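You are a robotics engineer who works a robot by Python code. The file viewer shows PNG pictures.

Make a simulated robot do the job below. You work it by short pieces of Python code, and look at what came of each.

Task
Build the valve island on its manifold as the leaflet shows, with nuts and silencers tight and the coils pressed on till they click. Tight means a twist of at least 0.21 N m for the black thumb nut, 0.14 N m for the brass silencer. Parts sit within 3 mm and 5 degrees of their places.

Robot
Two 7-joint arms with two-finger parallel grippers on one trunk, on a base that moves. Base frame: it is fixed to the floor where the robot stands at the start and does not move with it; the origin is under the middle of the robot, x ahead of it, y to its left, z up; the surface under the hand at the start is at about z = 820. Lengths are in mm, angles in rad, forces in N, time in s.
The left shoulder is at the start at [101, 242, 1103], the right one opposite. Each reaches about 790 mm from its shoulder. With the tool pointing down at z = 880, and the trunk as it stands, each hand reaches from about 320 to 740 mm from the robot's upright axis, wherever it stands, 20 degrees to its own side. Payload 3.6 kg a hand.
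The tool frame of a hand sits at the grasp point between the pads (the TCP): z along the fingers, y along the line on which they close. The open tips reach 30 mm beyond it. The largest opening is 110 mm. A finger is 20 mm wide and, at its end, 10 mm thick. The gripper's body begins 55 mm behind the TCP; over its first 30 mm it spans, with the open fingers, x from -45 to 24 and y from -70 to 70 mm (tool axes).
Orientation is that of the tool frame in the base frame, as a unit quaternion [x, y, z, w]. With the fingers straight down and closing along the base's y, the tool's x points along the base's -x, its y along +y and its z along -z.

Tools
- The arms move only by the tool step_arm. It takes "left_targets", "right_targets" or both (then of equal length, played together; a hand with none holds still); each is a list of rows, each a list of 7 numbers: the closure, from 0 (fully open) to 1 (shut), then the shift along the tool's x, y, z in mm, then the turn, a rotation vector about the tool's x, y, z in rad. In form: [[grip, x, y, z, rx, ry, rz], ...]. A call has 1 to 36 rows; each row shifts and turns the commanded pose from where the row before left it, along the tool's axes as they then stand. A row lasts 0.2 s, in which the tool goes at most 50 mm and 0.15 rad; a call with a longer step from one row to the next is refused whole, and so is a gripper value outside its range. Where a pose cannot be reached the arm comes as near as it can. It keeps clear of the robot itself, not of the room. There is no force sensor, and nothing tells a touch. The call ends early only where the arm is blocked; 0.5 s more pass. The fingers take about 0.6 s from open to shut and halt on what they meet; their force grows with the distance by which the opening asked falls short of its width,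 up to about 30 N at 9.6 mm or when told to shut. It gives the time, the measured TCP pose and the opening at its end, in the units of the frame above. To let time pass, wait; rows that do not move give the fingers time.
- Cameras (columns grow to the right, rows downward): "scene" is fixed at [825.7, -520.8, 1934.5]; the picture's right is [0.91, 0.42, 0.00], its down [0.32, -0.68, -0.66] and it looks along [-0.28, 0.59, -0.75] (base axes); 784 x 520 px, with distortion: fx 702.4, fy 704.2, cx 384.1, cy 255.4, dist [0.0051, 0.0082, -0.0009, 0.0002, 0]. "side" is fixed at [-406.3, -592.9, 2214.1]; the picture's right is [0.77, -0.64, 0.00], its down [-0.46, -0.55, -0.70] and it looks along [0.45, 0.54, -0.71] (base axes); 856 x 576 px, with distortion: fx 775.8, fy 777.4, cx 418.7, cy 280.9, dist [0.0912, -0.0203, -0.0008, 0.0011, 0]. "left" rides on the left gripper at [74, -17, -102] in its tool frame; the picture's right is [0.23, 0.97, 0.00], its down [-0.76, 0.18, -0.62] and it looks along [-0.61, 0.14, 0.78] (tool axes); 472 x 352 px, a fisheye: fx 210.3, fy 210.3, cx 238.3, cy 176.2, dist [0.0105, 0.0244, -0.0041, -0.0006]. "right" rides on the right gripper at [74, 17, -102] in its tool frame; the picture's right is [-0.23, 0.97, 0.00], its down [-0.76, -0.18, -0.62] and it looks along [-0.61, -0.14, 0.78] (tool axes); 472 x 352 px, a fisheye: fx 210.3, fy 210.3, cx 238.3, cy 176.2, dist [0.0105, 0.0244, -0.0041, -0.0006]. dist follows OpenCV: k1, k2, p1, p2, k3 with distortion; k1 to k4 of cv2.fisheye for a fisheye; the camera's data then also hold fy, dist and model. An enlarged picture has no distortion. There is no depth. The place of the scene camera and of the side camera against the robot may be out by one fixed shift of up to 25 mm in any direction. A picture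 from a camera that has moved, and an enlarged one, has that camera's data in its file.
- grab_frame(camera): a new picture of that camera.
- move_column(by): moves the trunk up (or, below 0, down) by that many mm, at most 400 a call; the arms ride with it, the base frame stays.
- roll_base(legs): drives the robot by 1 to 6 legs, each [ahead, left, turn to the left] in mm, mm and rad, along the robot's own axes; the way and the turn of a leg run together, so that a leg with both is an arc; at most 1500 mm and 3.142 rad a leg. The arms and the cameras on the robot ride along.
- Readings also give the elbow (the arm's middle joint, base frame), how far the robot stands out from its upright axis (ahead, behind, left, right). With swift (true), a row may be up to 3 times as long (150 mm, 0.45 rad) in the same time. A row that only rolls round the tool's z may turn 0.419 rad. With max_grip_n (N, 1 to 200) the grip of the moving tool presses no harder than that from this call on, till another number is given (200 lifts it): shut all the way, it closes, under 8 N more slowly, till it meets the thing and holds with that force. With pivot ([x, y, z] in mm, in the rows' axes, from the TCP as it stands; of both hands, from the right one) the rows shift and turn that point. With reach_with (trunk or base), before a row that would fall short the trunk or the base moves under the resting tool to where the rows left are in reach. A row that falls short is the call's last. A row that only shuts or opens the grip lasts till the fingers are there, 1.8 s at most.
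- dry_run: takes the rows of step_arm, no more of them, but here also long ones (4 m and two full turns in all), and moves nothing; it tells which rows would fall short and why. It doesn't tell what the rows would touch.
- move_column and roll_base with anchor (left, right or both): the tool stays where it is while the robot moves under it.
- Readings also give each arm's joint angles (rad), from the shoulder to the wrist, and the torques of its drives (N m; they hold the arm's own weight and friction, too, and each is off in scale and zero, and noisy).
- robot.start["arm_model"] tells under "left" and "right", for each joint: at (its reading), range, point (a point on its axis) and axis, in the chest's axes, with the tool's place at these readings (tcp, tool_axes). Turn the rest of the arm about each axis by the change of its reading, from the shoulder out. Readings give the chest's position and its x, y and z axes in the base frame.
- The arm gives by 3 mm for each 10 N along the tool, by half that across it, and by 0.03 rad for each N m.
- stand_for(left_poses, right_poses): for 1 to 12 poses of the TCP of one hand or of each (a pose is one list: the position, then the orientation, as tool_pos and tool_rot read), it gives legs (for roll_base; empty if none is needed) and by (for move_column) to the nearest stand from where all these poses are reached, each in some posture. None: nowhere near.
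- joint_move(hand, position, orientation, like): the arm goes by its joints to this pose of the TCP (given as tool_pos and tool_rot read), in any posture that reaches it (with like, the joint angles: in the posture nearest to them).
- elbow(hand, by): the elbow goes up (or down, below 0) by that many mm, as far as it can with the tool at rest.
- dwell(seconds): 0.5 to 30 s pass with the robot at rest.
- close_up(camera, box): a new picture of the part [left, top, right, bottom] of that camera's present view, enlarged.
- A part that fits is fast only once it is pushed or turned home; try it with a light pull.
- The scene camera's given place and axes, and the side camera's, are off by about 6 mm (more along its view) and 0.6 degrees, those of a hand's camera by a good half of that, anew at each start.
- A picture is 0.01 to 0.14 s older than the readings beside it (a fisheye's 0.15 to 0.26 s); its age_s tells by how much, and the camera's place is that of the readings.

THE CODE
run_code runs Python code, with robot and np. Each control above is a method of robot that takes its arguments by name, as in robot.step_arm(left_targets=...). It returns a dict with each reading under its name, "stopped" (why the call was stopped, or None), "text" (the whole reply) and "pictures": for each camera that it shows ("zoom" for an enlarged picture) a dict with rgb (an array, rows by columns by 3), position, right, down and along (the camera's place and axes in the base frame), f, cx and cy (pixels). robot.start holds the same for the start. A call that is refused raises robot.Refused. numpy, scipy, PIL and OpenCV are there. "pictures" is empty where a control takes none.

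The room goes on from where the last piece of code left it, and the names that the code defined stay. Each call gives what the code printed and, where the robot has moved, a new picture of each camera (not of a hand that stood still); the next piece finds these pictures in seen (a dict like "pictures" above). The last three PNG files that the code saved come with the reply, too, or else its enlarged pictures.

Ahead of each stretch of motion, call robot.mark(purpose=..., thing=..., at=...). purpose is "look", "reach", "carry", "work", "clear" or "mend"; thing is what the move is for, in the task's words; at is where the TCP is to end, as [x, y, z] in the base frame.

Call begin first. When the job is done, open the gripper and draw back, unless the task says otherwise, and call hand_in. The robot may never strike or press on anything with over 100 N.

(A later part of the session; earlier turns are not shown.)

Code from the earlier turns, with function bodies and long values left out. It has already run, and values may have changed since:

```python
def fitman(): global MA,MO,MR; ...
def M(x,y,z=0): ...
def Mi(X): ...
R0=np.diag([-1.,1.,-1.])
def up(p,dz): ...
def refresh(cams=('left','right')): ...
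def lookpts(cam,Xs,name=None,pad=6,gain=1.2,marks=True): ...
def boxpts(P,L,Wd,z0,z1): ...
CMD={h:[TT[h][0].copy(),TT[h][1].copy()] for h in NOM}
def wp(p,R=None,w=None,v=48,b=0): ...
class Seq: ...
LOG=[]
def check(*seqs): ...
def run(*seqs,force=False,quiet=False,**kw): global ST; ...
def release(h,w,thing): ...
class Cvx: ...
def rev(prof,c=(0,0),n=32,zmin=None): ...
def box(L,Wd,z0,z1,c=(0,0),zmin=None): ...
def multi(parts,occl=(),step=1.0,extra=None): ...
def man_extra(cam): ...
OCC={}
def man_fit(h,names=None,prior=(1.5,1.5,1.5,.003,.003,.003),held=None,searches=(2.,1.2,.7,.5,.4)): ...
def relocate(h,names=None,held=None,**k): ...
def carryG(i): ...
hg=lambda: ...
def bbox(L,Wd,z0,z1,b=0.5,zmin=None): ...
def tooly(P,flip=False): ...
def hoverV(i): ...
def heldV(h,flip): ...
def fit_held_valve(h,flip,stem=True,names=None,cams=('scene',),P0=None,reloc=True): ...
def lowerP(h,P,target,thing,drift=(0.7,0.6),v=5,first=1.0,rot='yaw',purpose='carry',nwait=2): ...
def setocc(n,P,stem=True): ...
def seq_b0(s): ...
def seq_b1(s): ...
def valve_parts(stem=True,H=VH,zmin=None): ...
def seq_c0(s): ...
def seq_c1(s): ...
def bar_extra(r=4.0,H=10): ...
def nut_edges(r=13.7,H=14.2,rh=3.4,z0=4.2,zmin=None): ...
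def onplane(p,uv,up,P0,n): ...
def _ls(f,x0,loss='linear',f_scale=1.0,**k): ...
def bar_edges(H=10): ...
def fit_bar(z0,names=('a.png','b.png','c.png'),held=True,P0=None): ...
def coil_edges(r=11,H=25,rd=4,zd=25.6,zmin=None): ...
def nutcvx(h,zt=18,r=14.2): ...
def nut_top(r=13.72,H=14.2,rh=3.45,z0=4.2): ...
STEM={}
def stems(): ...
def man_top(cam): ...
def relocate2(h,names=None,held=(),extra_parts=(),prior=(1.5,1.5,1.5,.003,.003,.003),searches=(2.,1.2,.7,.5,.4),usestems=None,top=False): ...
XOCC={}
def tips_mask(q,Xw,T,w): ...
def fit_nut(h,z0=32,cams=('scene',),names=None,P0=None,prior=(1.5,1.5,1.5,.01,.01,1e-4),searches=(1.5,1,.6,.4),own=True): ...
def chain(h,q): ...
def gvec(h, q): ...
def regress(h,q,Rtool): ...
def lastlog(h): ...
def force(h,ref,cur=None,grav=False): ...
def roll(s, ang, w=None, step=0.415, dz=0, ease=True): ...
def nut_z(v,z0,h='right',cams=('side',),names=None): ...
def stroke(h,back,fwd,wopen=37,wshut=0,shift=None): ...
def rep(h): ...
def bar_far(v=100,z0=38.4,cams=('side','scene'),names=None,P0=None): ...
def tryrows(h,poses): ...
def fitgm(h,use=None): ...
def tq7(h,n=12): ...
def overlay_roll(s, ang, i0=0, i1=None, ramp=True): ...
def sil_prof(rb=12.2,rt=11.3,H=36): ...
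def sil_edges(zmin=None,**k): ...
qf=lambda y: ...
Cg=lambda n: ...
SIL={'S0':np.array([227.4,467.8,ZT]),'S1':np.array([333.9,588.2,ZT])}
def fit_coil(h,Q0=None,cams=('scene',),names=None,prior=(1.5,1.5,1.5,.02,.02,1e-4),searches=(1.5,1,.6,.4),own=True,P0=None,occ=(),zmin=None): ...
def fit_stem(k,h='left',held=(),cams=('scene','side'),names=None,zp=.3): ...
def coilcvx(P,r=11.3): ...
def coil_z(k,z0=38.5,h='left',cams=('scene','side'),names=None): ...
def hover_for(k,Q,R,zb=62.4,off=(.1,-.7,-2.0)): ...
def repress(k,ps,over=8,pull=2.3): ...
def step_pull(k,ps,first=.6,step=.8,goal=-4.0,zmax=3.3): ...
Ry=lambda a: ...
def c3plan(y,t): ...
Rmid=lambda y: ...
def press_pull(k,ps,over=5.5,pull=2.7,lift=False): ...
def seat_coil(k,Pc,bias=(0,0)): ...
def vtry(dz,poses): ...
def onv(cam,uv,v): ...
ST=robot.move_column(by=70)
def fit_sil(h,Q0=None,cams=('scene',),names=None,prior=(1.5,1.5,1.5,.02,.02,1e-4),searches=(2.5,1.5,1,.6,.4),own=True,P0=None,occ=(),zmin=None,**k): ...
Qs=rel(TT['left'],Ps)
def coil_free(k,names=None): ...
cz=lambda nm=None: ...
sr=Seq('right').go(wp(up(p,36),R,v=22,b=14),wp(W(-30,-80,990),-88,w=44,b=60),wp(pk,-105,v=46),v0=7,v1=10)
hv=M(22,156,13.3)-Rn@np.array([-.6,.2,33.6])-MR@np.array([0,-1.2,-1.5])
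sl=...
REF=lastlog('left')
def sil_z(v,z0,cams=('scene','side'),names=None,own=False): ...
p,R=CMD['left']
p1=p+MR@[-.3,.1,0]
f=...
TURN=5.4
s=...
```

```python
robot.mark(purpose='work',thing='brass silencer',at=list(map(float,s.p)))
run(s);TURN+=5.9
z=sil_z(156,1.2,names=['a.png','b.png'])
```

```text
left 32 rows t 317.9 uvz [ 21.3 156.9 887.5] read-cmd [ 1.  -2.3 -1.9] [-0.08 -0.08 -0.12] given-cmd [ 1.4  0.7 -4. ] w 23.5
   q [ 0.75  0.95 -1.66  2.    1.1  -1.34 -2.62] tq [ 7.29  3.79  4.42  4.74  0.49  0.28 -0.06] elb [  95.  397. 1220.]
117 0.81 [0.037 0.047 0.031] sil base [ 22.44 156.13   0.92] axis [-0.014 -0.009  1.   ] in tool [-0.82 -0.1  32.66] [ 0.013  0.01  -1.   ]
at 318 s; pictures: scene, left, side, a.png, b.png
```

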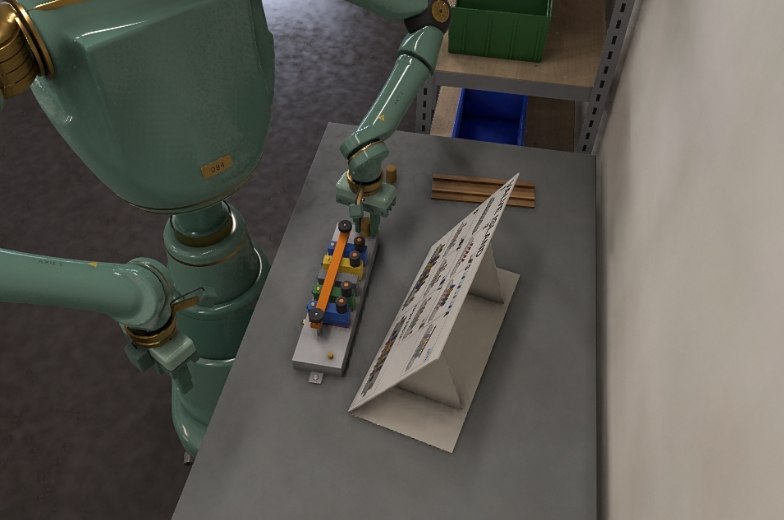

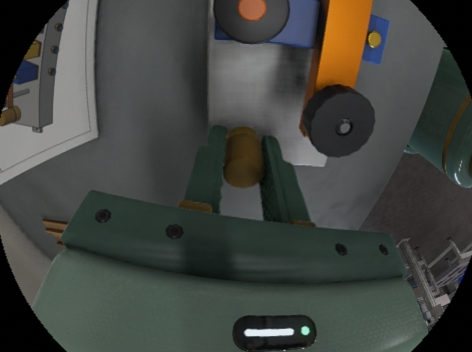

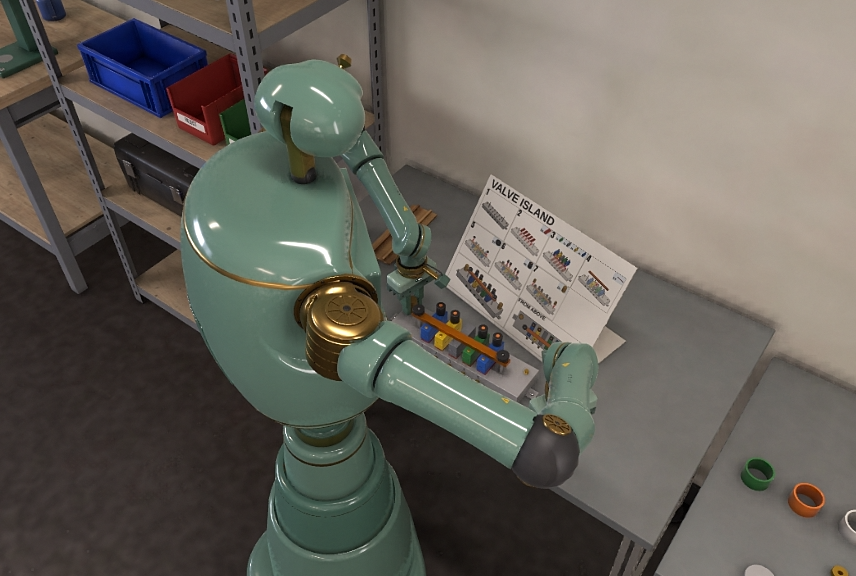

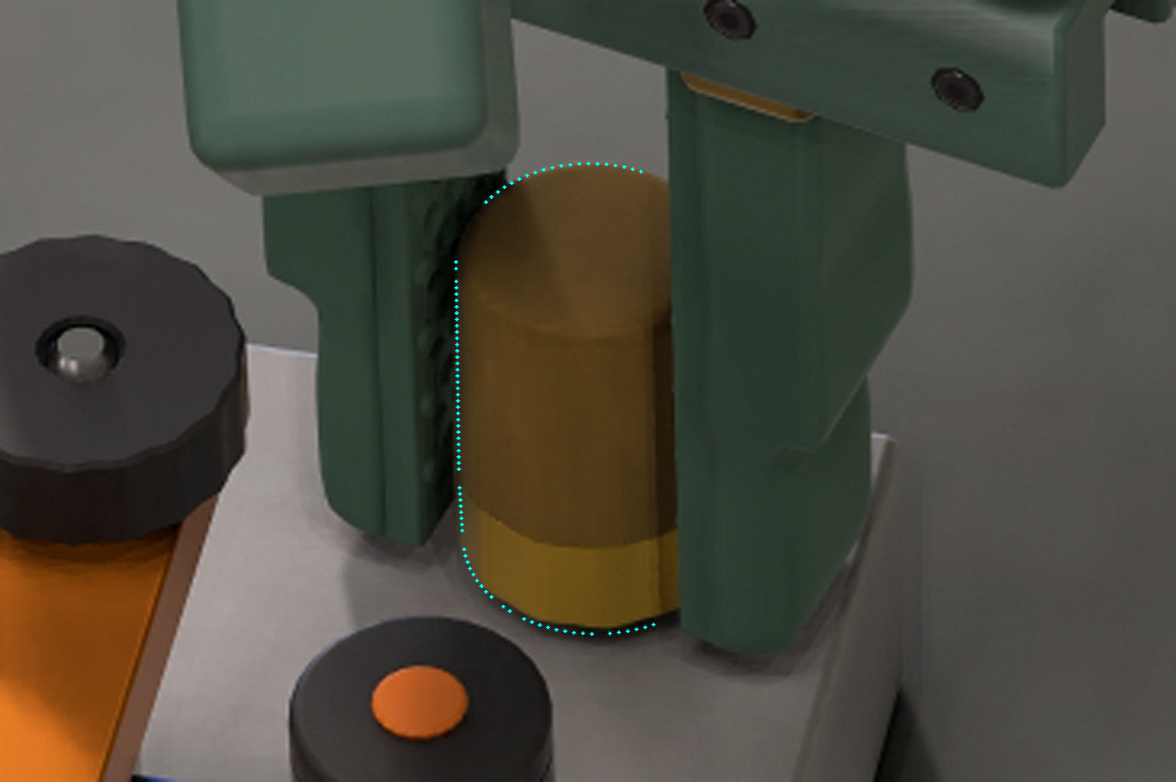

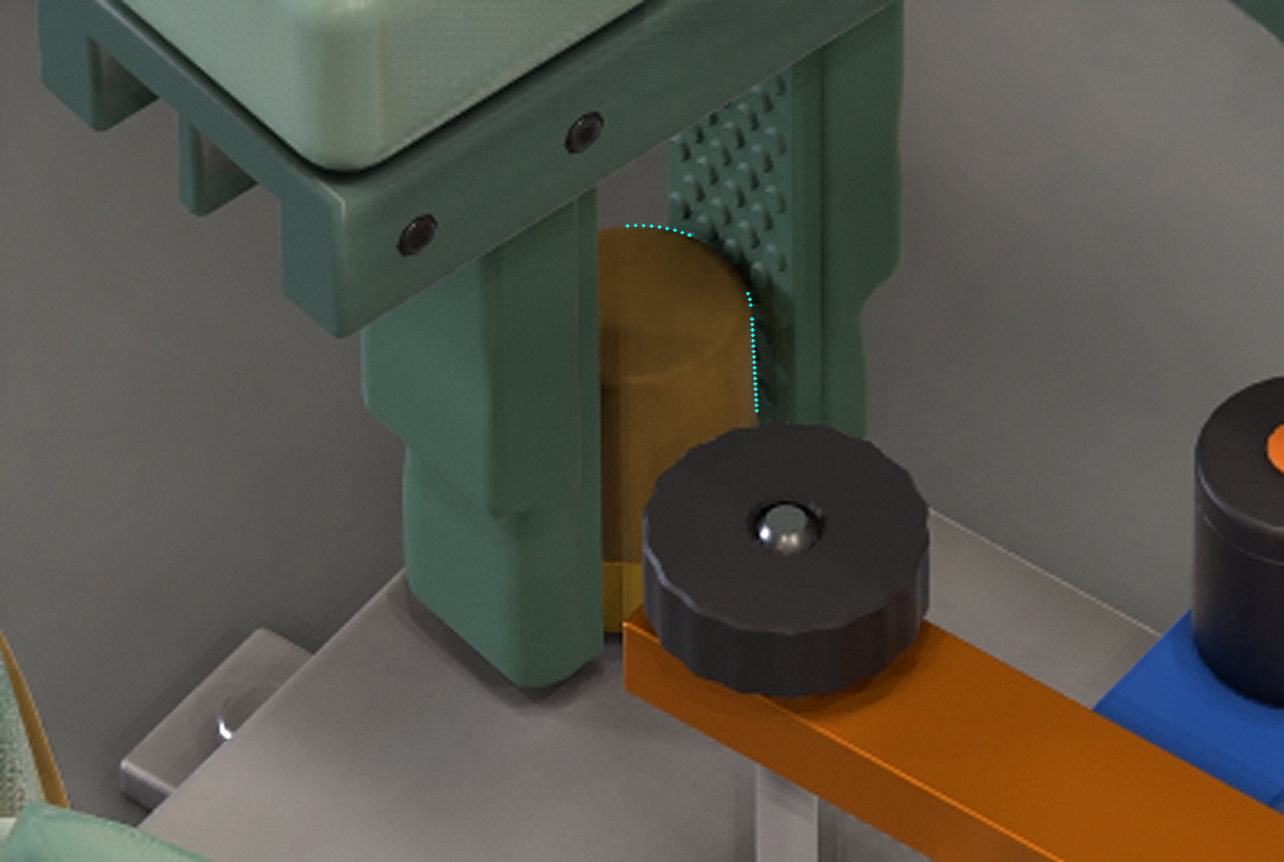

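```python
for a in(6.1,5.9):
    s=stroke('left',a,a+.15,wopen=32,wshut=0,shift=MR@[0,0,1.2]);n,txt=check(s);print(a,n,txt)
    if txt.startswith('every'): break
full=a+.15
robot.mark(purpose='work',thing='brass silencer',at=list(map(float,s.p)))
run(stroke('left',a,4.6,wopen=32,wshut=0,shift=MR@[0,0,1.2]),quiet=True);done=4.6;t7=rep('left')
while abs(t7)<.22 and done<full-.05:
    b=min(.83,full-done);run(roll(Seq('left'),b,ease=False),quiet=True);done+=b;print(round(done,2),end=' ');t7=rep('left')
TURN+=done;print(TURN)
z=sil_z(156,-.3,names=['a.png','b.png'])
```

```text
6.1 34 every row is in reach
tq7 -0.04 roll lag 0.25 w 23.5 q7 -1.23 t 325.5
5.43 tq7 -0.07 roll lag -0.02 w 23.5 q7 -2.04 t 326.4
6.25 tq7 -0.05 roll lag 0.29 w 23.5 q7 -2.82 t 327.2
17.55
111 0.84 [0.036 0.047 0.03 ] sil base [ 21.93 155.98  -0.58] axis [ 0.001 -0.002  1.   ] in tool [ 1.07  0.11 34.46] [ 0.003  0.    -1.   ]
at 327 s; pictures: scene, left, side, a.png, b.png
```

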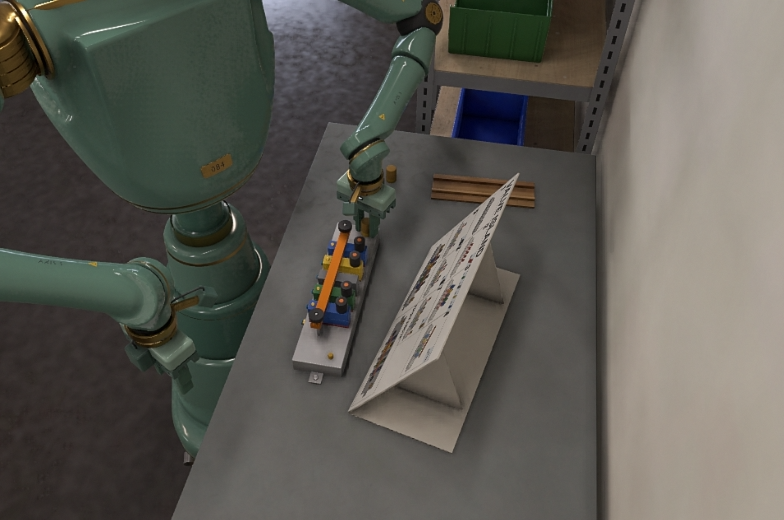

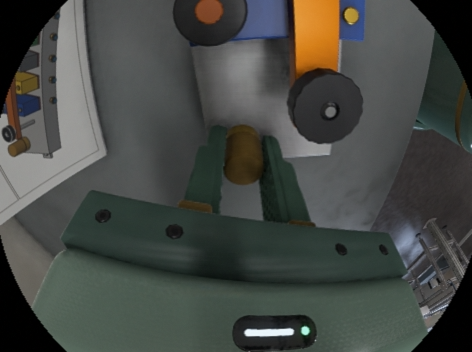

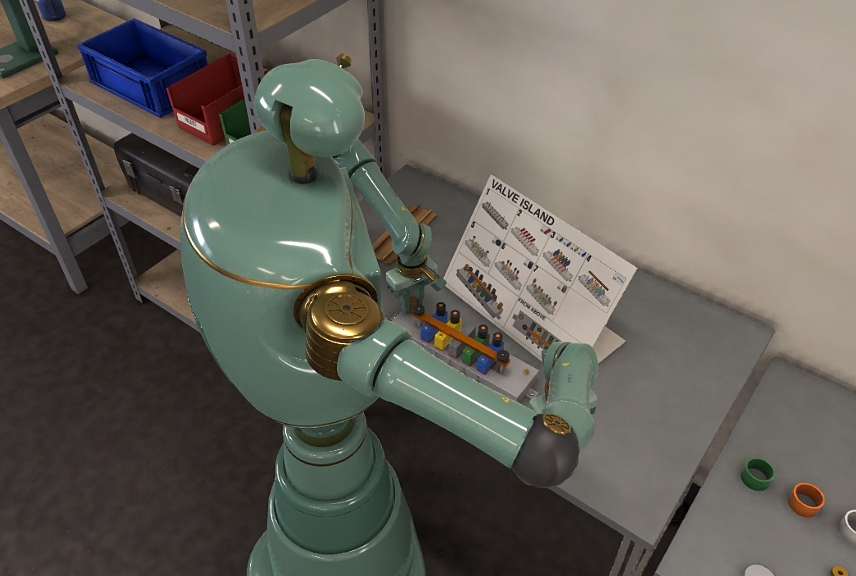

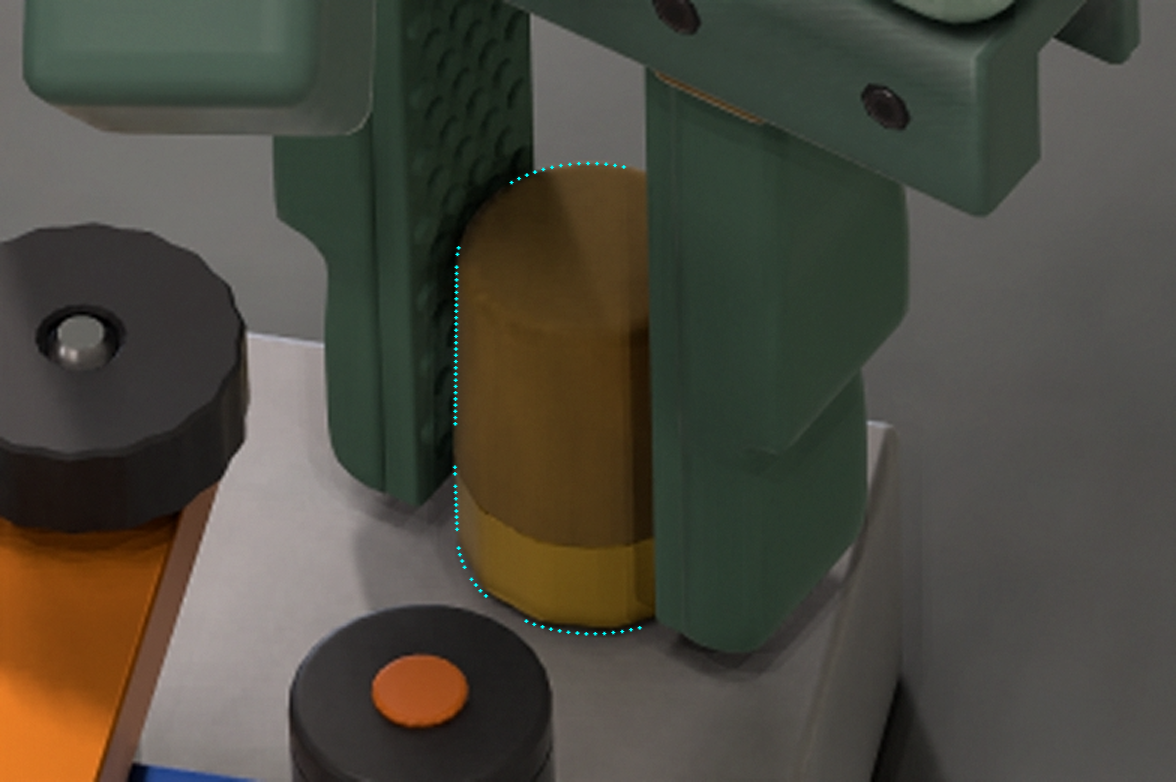

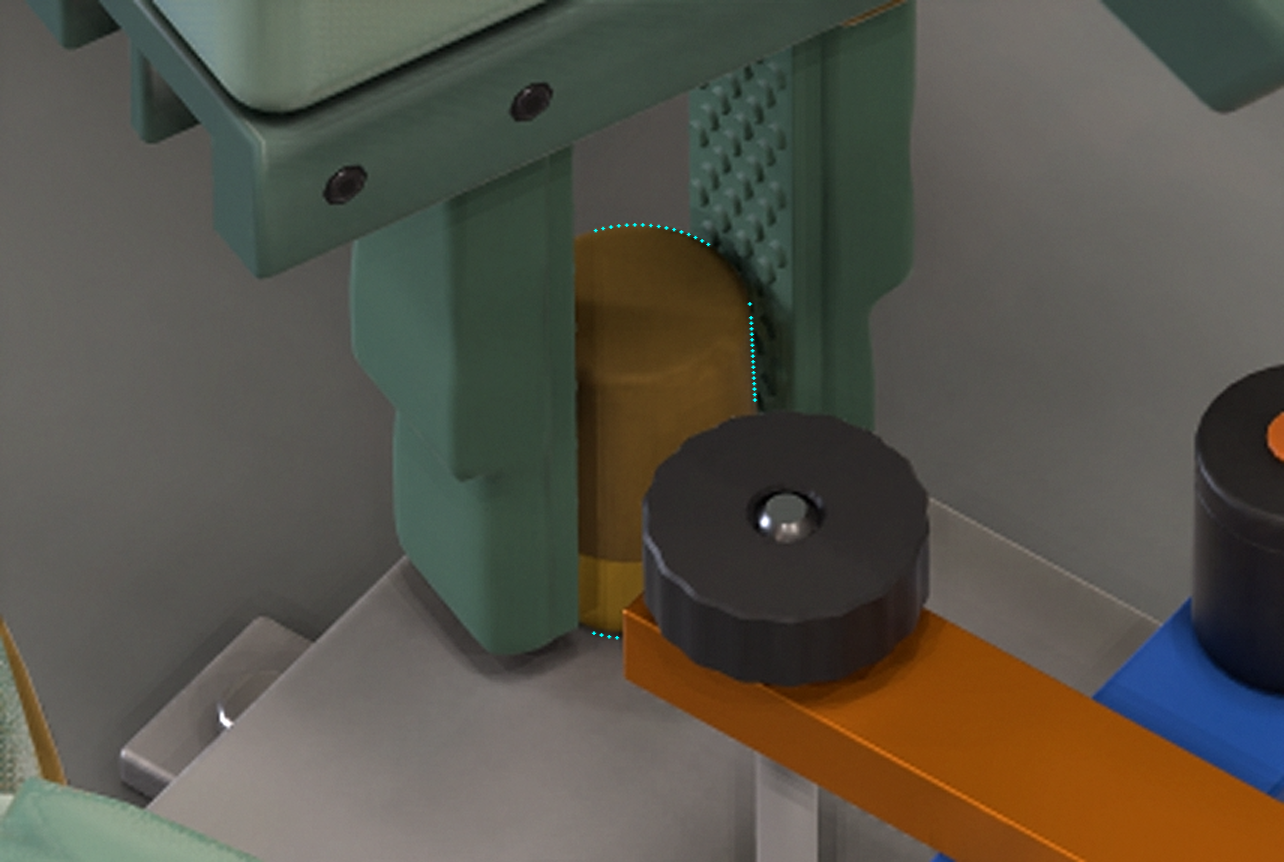

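```python
robot.mark(purpose='work',thing='brass silencer',at=list(map(float,CMD['left'][0])))
run(stroke('left',3.4,1.2,wopen=32,wshut=0),quiet=True);done=1.2;t7=rep('left')
while abs(t7)<.23 and done<3.35:
    b=min(.55,3.4-done);run(roll(Seq('left'),b,ease=False),quiet=True);done+=b;print(round(done,2),end=' ');t7=rep('left')
TURN+=done;print(TURN)
z=sil_z(156,-.8,names=['a.png','b.png'])
```

```text
tq7 -0.19 roll lag 0.65 w 23.7 q7 -0.7 t 331.5
1.75 tq7 -0.25 roll lag 0.47 w 24.0 q7 -1.22 t 332.2
19.3
135 0.82 [0.019 0.033 0.034] sil base [ 22.21 156.42  -0.3 ] axis [ 0.002 -0.     1.   ] in tool [ 2.8  -0.62 35.76] [ 0.     0.001 -1.   ]
at 332 s; pictures: scene, left, side, a.png, b.png
```

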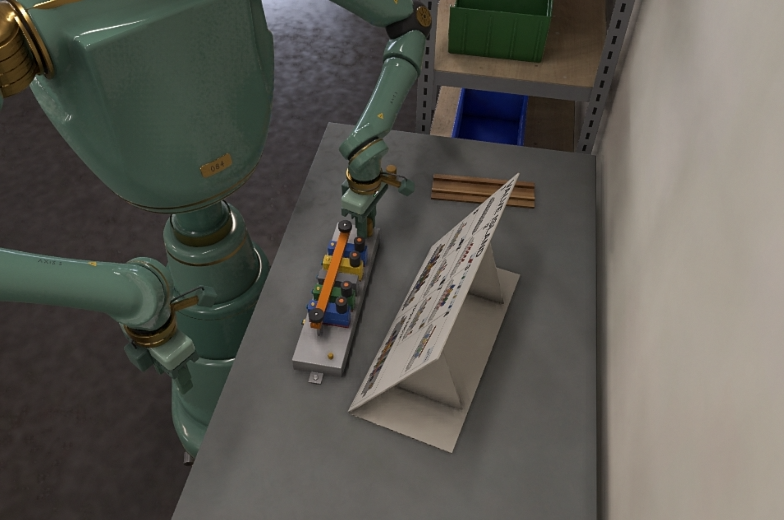

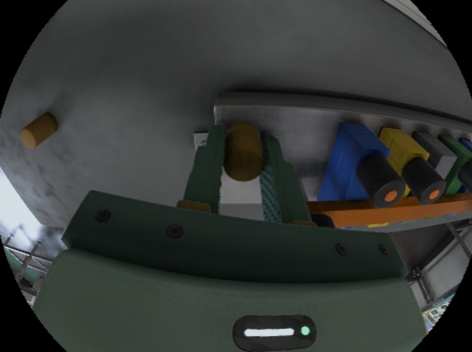

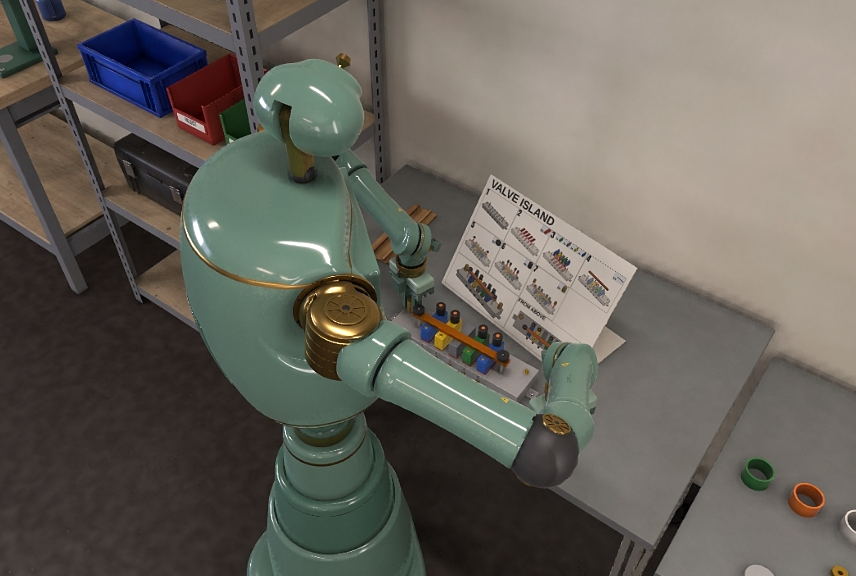

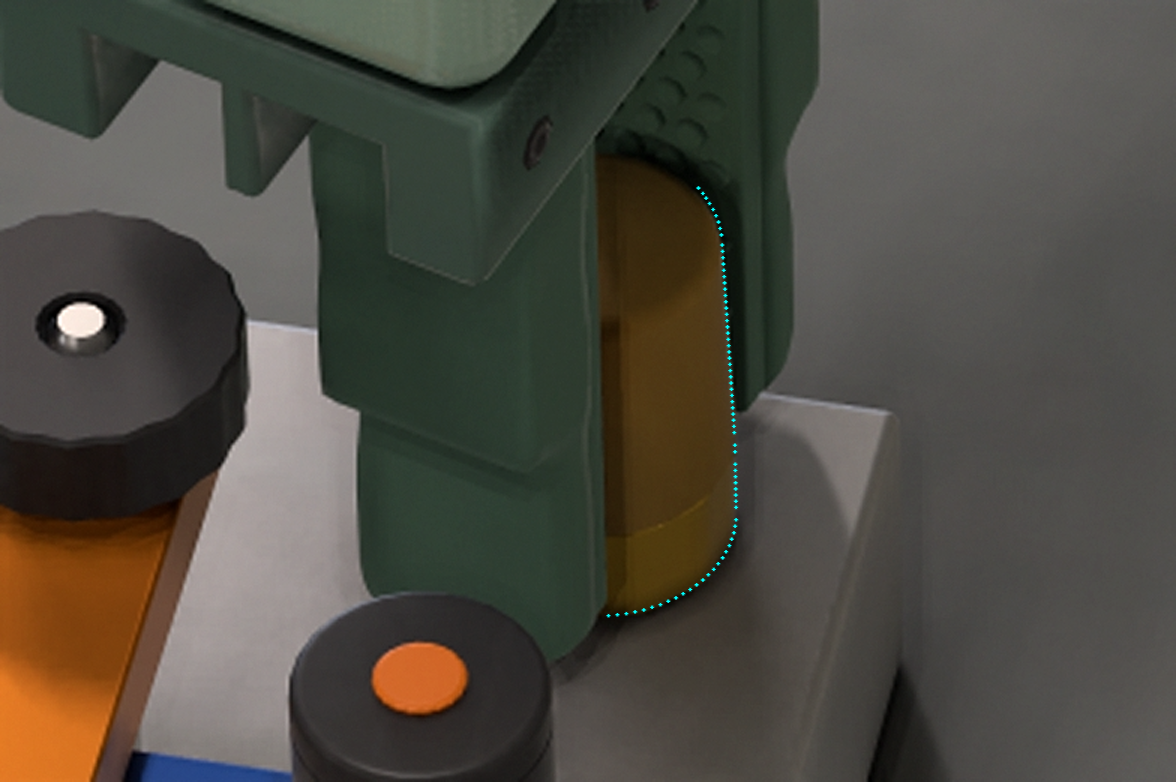

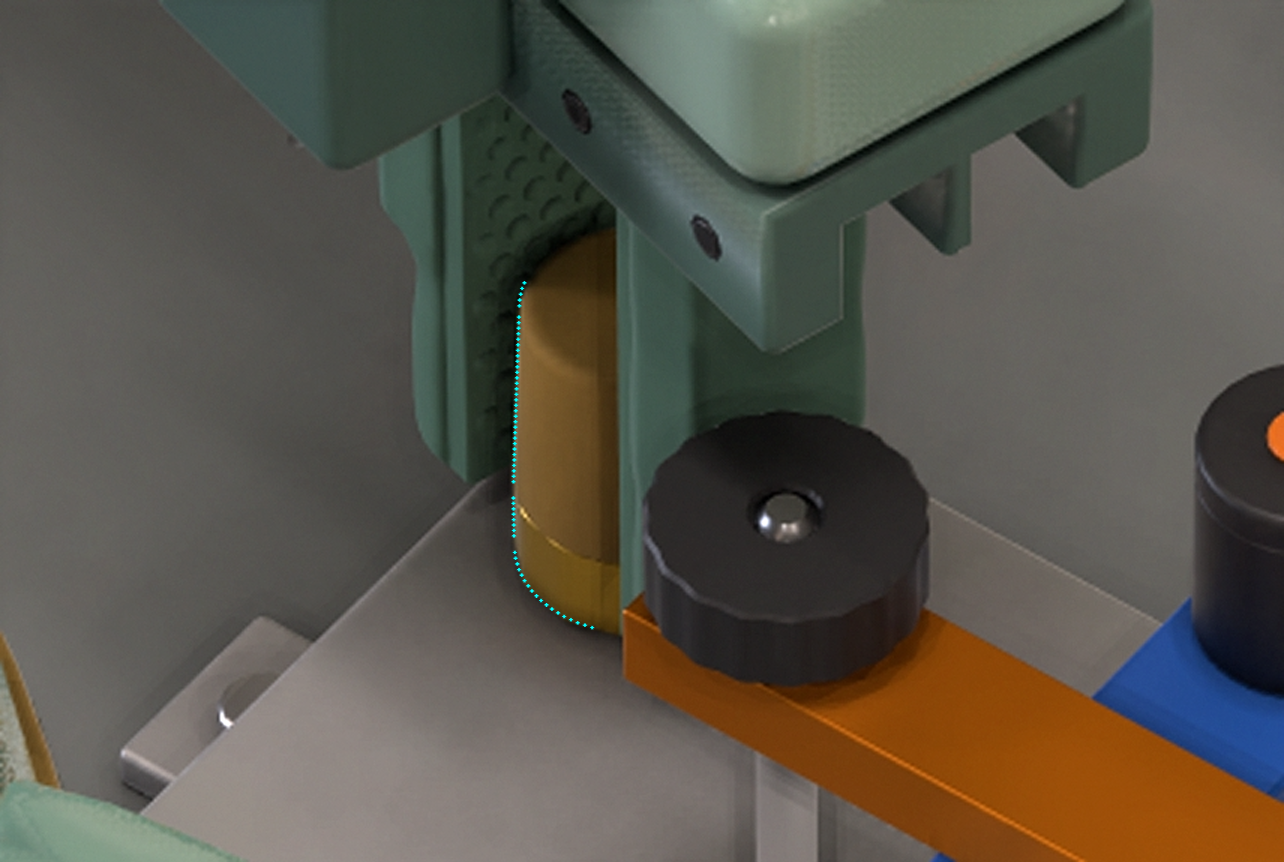

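```python
import inspect
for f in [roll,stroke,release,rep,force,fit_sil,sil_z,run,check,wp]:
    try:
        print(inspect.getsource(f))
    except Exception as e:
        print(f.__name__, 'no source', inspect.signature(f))
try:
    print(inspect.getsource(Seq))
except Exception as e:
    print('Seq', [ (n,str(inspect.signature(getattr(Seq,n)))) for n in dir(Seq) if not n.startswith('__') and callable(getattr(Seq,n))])
print(SIL, REF)
rep('left')
print(CMD['left'])
```

```text
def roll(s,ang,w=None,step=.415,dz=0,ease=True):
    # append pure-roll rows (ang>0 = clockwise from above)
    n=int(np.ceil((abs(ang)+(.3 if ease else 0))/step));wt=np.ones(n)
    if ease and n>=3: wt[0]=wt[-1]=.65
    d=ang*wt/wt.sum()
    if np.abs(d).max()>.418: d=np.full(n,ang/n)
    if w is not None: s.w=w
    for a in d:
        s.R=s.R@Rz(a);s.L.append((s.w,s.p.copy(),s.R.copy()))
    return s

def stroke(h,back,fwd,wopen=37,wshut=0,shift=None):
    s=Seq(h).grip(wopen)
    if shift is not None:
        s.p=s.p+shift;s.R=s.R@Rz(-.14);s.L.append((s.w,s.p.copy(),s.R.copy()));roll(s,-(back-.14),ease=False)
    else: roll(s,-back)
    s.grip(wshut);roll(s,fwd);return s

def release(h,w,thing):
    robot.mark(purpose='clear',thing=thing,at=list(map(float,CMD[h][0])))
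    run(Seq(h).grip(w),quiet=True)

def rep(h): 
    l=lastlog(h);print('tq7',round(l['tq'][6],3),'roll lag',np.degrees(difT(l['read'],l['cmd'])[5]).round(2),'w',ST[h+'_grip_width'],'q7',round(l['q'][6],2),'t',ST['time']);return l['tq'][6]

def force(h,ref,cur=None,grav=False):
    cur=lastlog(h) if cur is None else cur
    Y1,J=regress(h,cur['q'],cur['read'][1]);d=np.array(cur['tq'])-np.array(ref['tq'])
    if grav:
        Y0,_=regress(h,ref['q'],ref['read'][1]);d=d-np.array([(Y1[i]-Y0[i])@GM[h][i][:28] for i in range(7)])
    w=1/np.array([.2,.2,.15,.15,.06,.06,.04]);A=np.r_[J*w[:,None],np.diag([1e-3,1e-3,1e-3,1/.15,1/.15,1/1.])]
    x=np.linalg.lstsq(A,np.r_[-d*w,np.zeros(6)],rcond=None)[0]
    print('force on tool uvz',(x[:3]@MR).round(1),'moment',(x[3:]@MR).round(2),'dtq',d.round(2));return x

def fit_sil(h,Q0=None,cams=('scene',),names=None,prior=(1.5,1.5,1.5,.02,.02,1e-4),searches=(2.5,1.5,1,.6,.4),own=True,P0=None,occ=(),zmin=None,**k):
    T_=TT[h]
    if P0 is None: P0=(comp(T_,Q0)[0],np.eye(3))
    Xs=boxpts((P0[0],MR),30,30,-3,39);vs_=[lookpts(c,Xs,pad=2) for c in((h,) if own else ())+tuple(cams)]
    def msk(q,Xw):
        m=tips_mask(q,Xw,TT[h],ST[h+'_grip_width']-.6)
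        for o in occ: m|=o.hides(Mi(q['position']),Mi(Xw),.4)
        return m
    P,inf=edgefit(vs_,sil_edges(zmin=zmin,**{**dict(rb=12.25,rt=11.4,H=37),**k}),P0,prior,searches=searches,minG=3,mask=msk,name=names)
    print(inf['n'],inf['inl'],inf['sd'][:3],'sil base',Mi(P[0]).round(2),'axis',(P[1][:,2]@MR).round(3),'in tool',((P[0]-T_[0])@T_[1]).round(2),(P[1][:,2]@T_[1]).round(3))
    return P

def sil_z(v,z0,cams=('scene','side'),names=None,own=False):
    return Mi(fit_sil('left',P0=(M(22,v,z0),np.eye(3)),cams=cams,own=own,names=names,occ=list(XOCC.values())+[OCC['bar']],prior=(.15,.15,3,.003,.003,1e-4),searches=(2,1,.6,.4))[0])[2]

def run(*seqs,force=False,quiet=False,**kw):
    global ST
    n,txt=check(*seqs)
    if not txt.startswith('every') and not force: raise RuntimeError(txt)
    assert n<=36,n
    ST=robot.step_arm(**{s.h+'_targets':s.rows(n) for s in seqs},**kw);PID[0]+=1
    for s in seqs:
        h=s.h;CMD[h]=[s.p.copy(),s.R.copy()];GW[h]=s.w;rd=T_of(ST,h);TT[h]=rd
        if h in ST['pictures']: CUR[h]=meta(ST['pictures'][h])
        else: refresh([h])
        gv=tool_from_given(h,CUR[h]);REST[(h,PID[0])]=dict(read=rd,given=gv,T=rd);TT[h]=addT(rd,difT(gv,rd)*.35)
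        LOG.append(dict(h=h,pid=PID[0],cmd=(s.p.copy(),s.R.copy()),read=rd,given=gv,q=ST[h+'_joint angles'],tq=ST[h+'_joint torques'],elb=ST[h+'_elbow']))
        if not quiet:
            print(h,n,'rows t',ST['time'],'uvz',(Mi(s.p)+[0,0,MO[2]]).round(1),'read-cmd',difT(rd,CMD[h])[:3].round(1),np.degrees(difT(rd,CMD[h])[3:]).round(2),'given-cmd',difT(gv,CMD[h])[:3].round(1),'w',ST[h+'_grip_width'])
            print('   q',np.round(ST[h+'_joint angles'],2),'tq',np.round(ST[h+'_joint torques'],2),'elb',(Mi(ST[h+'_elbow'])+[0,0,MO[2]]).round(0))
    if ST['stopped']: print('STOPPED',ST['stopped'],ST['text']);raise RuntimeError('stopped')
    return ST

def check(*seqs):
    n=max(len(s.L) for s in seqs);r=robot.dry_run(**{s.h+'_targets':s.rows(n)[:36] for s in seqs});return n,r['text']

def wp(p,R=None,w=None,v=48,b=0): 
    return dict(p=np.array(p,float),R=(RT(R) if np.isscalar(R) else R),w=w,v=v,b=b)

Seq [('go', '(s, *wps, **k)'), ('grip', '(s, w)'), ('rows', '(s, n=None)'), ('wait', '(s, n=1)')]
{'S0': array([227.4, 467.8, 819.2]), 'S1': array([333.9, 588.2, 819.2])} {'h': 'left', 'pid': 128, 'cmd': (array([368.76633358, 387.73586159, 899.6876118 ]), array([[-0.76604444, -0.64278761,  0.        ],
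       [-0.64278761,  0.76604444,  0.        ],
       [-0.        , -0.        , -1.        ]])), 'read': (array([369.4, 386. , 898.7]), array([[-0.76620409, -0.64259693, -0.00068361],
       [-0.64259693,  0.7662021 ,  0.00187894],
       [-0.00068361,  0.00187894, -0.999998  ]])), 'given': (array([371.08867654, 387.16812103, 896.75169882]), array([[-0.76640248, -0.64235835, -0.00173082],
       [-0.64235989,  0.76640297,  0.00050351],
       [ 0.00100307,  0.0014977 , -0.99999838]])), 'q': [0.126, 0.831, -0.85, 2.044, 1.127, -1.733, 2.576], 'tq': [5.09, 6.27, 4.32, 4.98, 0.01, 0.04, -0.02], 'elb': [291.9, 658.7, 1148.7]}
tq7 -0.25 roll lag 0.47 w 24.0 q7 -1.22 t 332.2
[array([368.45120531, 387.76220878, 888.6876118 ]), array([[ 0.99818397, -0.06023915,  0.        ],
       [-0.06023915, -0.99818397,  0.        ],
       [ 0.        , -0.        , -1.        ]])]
at 332 s; pictures: none, as the robot has not moved
```

```python
print([ (l['pid'],(Mi(l['cmd'][0])+[0,0,MO[2]]).round(1).tolist(),np.round(l['q'],2).tolist()) for l in LOG if l['h']=='left' and l['pid']>=124][:10])
refresh(['scene','side'])
v=lookpts('scene',boxpts((SIL['S1'],MR),120,120,-3,60),name='s1a.png',pad=10)
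v=lookpts('scene',np.array([M(-80,-260,-30),M(120,420,-30),M(-80,420,-30),M(120,-260,-30),M(0,0,120)]),name='s1b.png',pad=10)
```

```text
[(128, [21.6, 156.8, 899.7], [0.13, 0.83, -0.85, 2.04, 1.13, -1.73, 2.58]), (129, [21.3, 156.9, 890.7], [0.12, 0.82, -0.86, 2.02, 1.1, -1.71, 2.56]), (130, [21.3, 156.9, 887.2], [0.12, 0.82, -0.86, 2.01, 1.1, -1.7, 2.56]), (131, [21.3, 156.9, 887.2], [0.75, 0.96, -1.66, 2.01, 1.1, -1.34, -2.61]), (132, [21.3, 156.9, 887.5], [0.75, 0.95, -1.66, 2.0, 1.1, -1.34, -2.62]), (133, [21.3, 156.9, 888.7], [0.4, 0.93, -1.23, 2.01, 1.1, -1.51, -1.23]), (134, [21.3, 156.9, 888.7], [0.48, 0.94, -1.33, 2.01, 1.1, -1.47, -2.04]), (135, [21.3, 156.9, 888.7], [0.58, 0.95, -1.45, 2.0, 1.11, -1.42, -2.82]), (136, [21.3, 156.9, 888.7], [0.33, 0.91, -1.14, 2.01, 1.1, -1.55, -0.7]), (137, [21.3, 156.9, 888.7], [0.4, 0.92, -1.23, 2.01, 1.11, -1.52, -1.22])]
at 332 s; pictures: s1a.png, s1b.png
```

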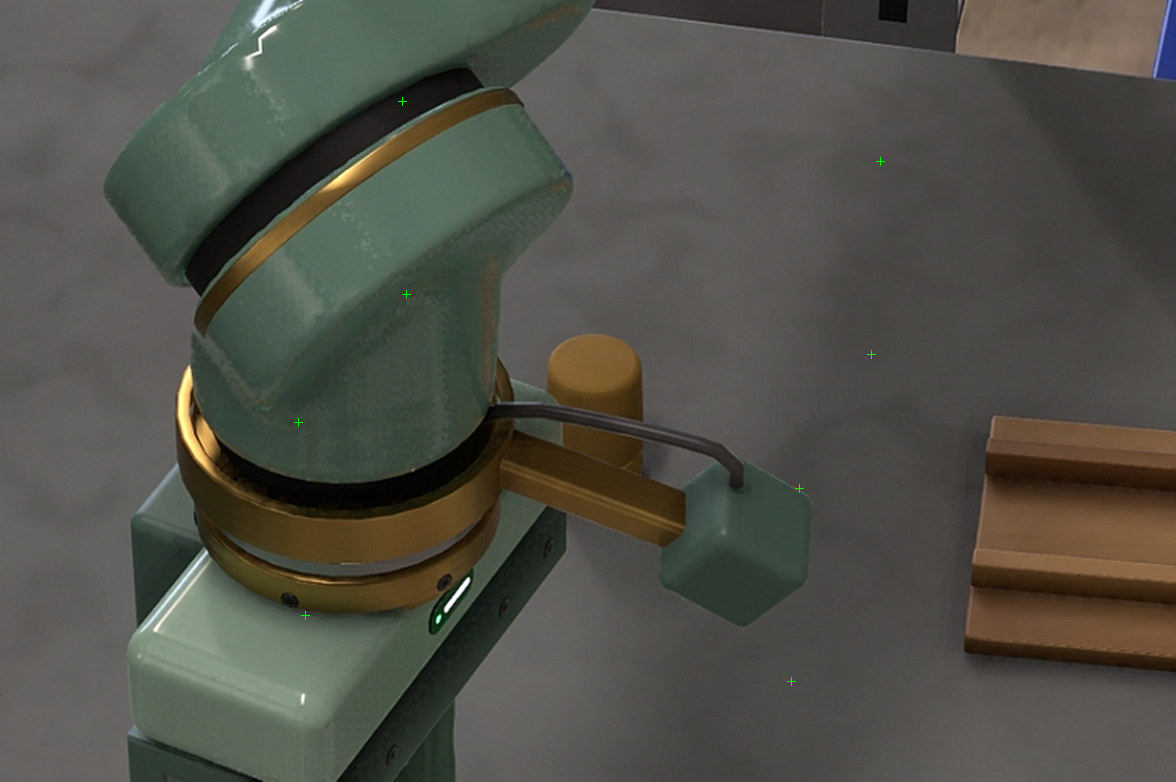

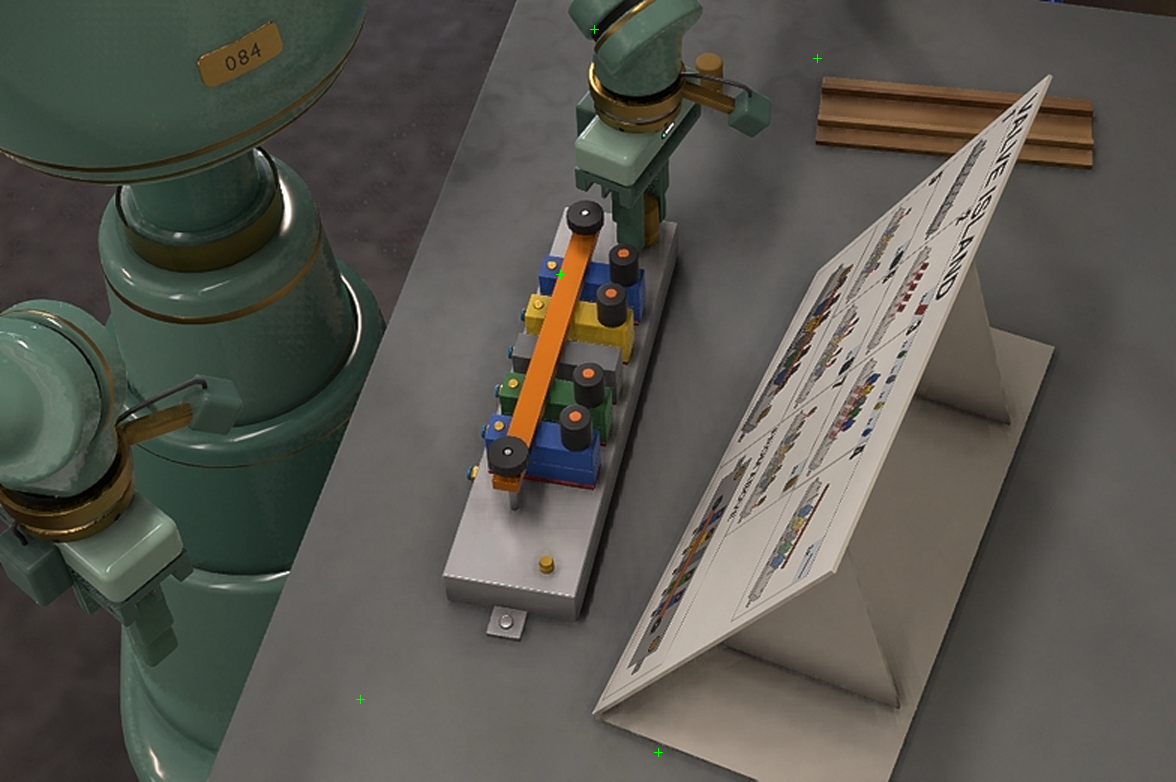

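```python
g=up(SIL['S1'],35.0)+MR@[0,.8,0]
def plan_s1(yaw):
    s=Seq('left');p0=s.p.copy();R_=s.R.copy()
    s.go(wp(up(p0,58),R_,32,v=30,b=14),wp(up(g,72),R_,42,v=30,b=22),wp(g,R_,42,v=20))
    zs=[(Mi(p)+[0,0,MO[2]]).round(0) for w,p,R in s.L]
    return s,zs
s,zs=plan_s1(-10)
for i,(z,l) in enumerate(zip(zs,s.L)): print(i,z,round(l[0],1))
yaw0=np.degrees(np.arctan2(*(CMD['left'][1]@R0.T)[[1,0],0]));print(yaw0)
```

```text
0 [ 21. 157. 905.] 9.1
1 [ 21. 157. 933.] 24.7
2 [ 23. 179. 944.] 33.1
3 [ 25. 208. 942.] 34.5
4 [ 27. 238. 939.] 36.0
5 [ 29. 267. 936.] 37.4
6 [ 31. 297. 933.] 38.9
7 [ 33. 326. 930.] 40.3
8 [ 34. 352. 924.] 41.8
9 [ 35. 361. 906.] 42.0
10 [ 35. 361. 886.] 42.0
11 [ 35. 361. 867.] 42.0
12 [ 35. 361. 854.] 42.0
176.54645989897892
at 332 s; pictures: none, as the robot has not moved
```

```python
def plan_s1(dyaw):
    s=Seq('left');s.w=32;p0=s.p.copy();R_=s.R.copy()
    s.go(wp(up(p0,58),R_,32,v=28,b=14),wp(up(g,72),R_,42,v=25,b=22),wp(g,R_,42,v=19))
    overlay_roll(s,-np.radians(dyaw),2,11)
    return s
s=plan_s1(170)
print([ (Mi(p)+[0,0,MO[2]]).round(0).tolist() for w,p,R in s.L])
n,txt=check(s);print(n,txt)
assert txt.startswith('every')
robot.mark(purpose='clear',thing='first brass silencer',at=list(map(float,CMD['left'][0])))
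run(Seq('left').grip(32),quiet=True)
s=plan_s1(170)
robot.mark(purpose='reach',thing='second brass silencer',at=list(map(float,g)))
run(s,swift=True)
print('S0 z',sil_z(156,0))
Ps=fit_sil('left',P0=(SIL['S1'],np.eye(3)),cams=('scene','side'),own=True,names=['a.png','b.png','c.png'],prior=(2,2,.5,.005,.005,1e-4))
```

```text
max roll/row 0.366
[[21.0, 157.0, 904.0], [21.0, 157.0, 930.0], [22.0, 171.0, 945.0], [24.0, 195.0, 943.0], [25.0, 219.0, 940.0], [27.0, 242.0, 938.0], [29.0, 266.0, 936.0], [30.0, 290.0, 933.0], [32.0, 313.0, 931.0], [33.0, 337.0, 929.0], [35.0, 356.0, 920.0], [35.0, 361.0, 902.0], [35.0, 361.0, 884.0], [35.0, 361.0, 866.0], [35.0, 361.0, 854.0]]
15 every row is in reach
max roll/row 0.366
left 15 rows t 336.6 uvz [ 35.  360.6 854.2] read-cmd [-1.9 -0.9 -1.8] [-0.23  0.03  0.13] given-cmd [-0.8 -0.8 -1.7] w 42.0
   q [-0.11  1.35 -1.06  1.94  0.8  -0.8   1.38] tq [ 2.16 11.39  3.06  2.25 -0.01 -0.05 -0.05] elb [  31.  528. 1280.]
288 0.68 [0.017 0.026 0.02 ] sil base [ 22.12 156.25  -1.  ] axis [-0.001 -0.002  1.   ] in tool [ -82.67 -186.66    3.15] [-0.    -0.007 -1.   ]
S0 z -1.0049911369832214
245 0.66 [0.022 0.02  0.022] sil base [ 34.62 359.96 -32.72] axis [ 0.022 -0.001  1.   ] in tool [-1.19  0.62 33.86] [-0.021  0.004 -1.   ]
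at 337 s; pictures: scene, left, side, a.png, b.png, c.png
```

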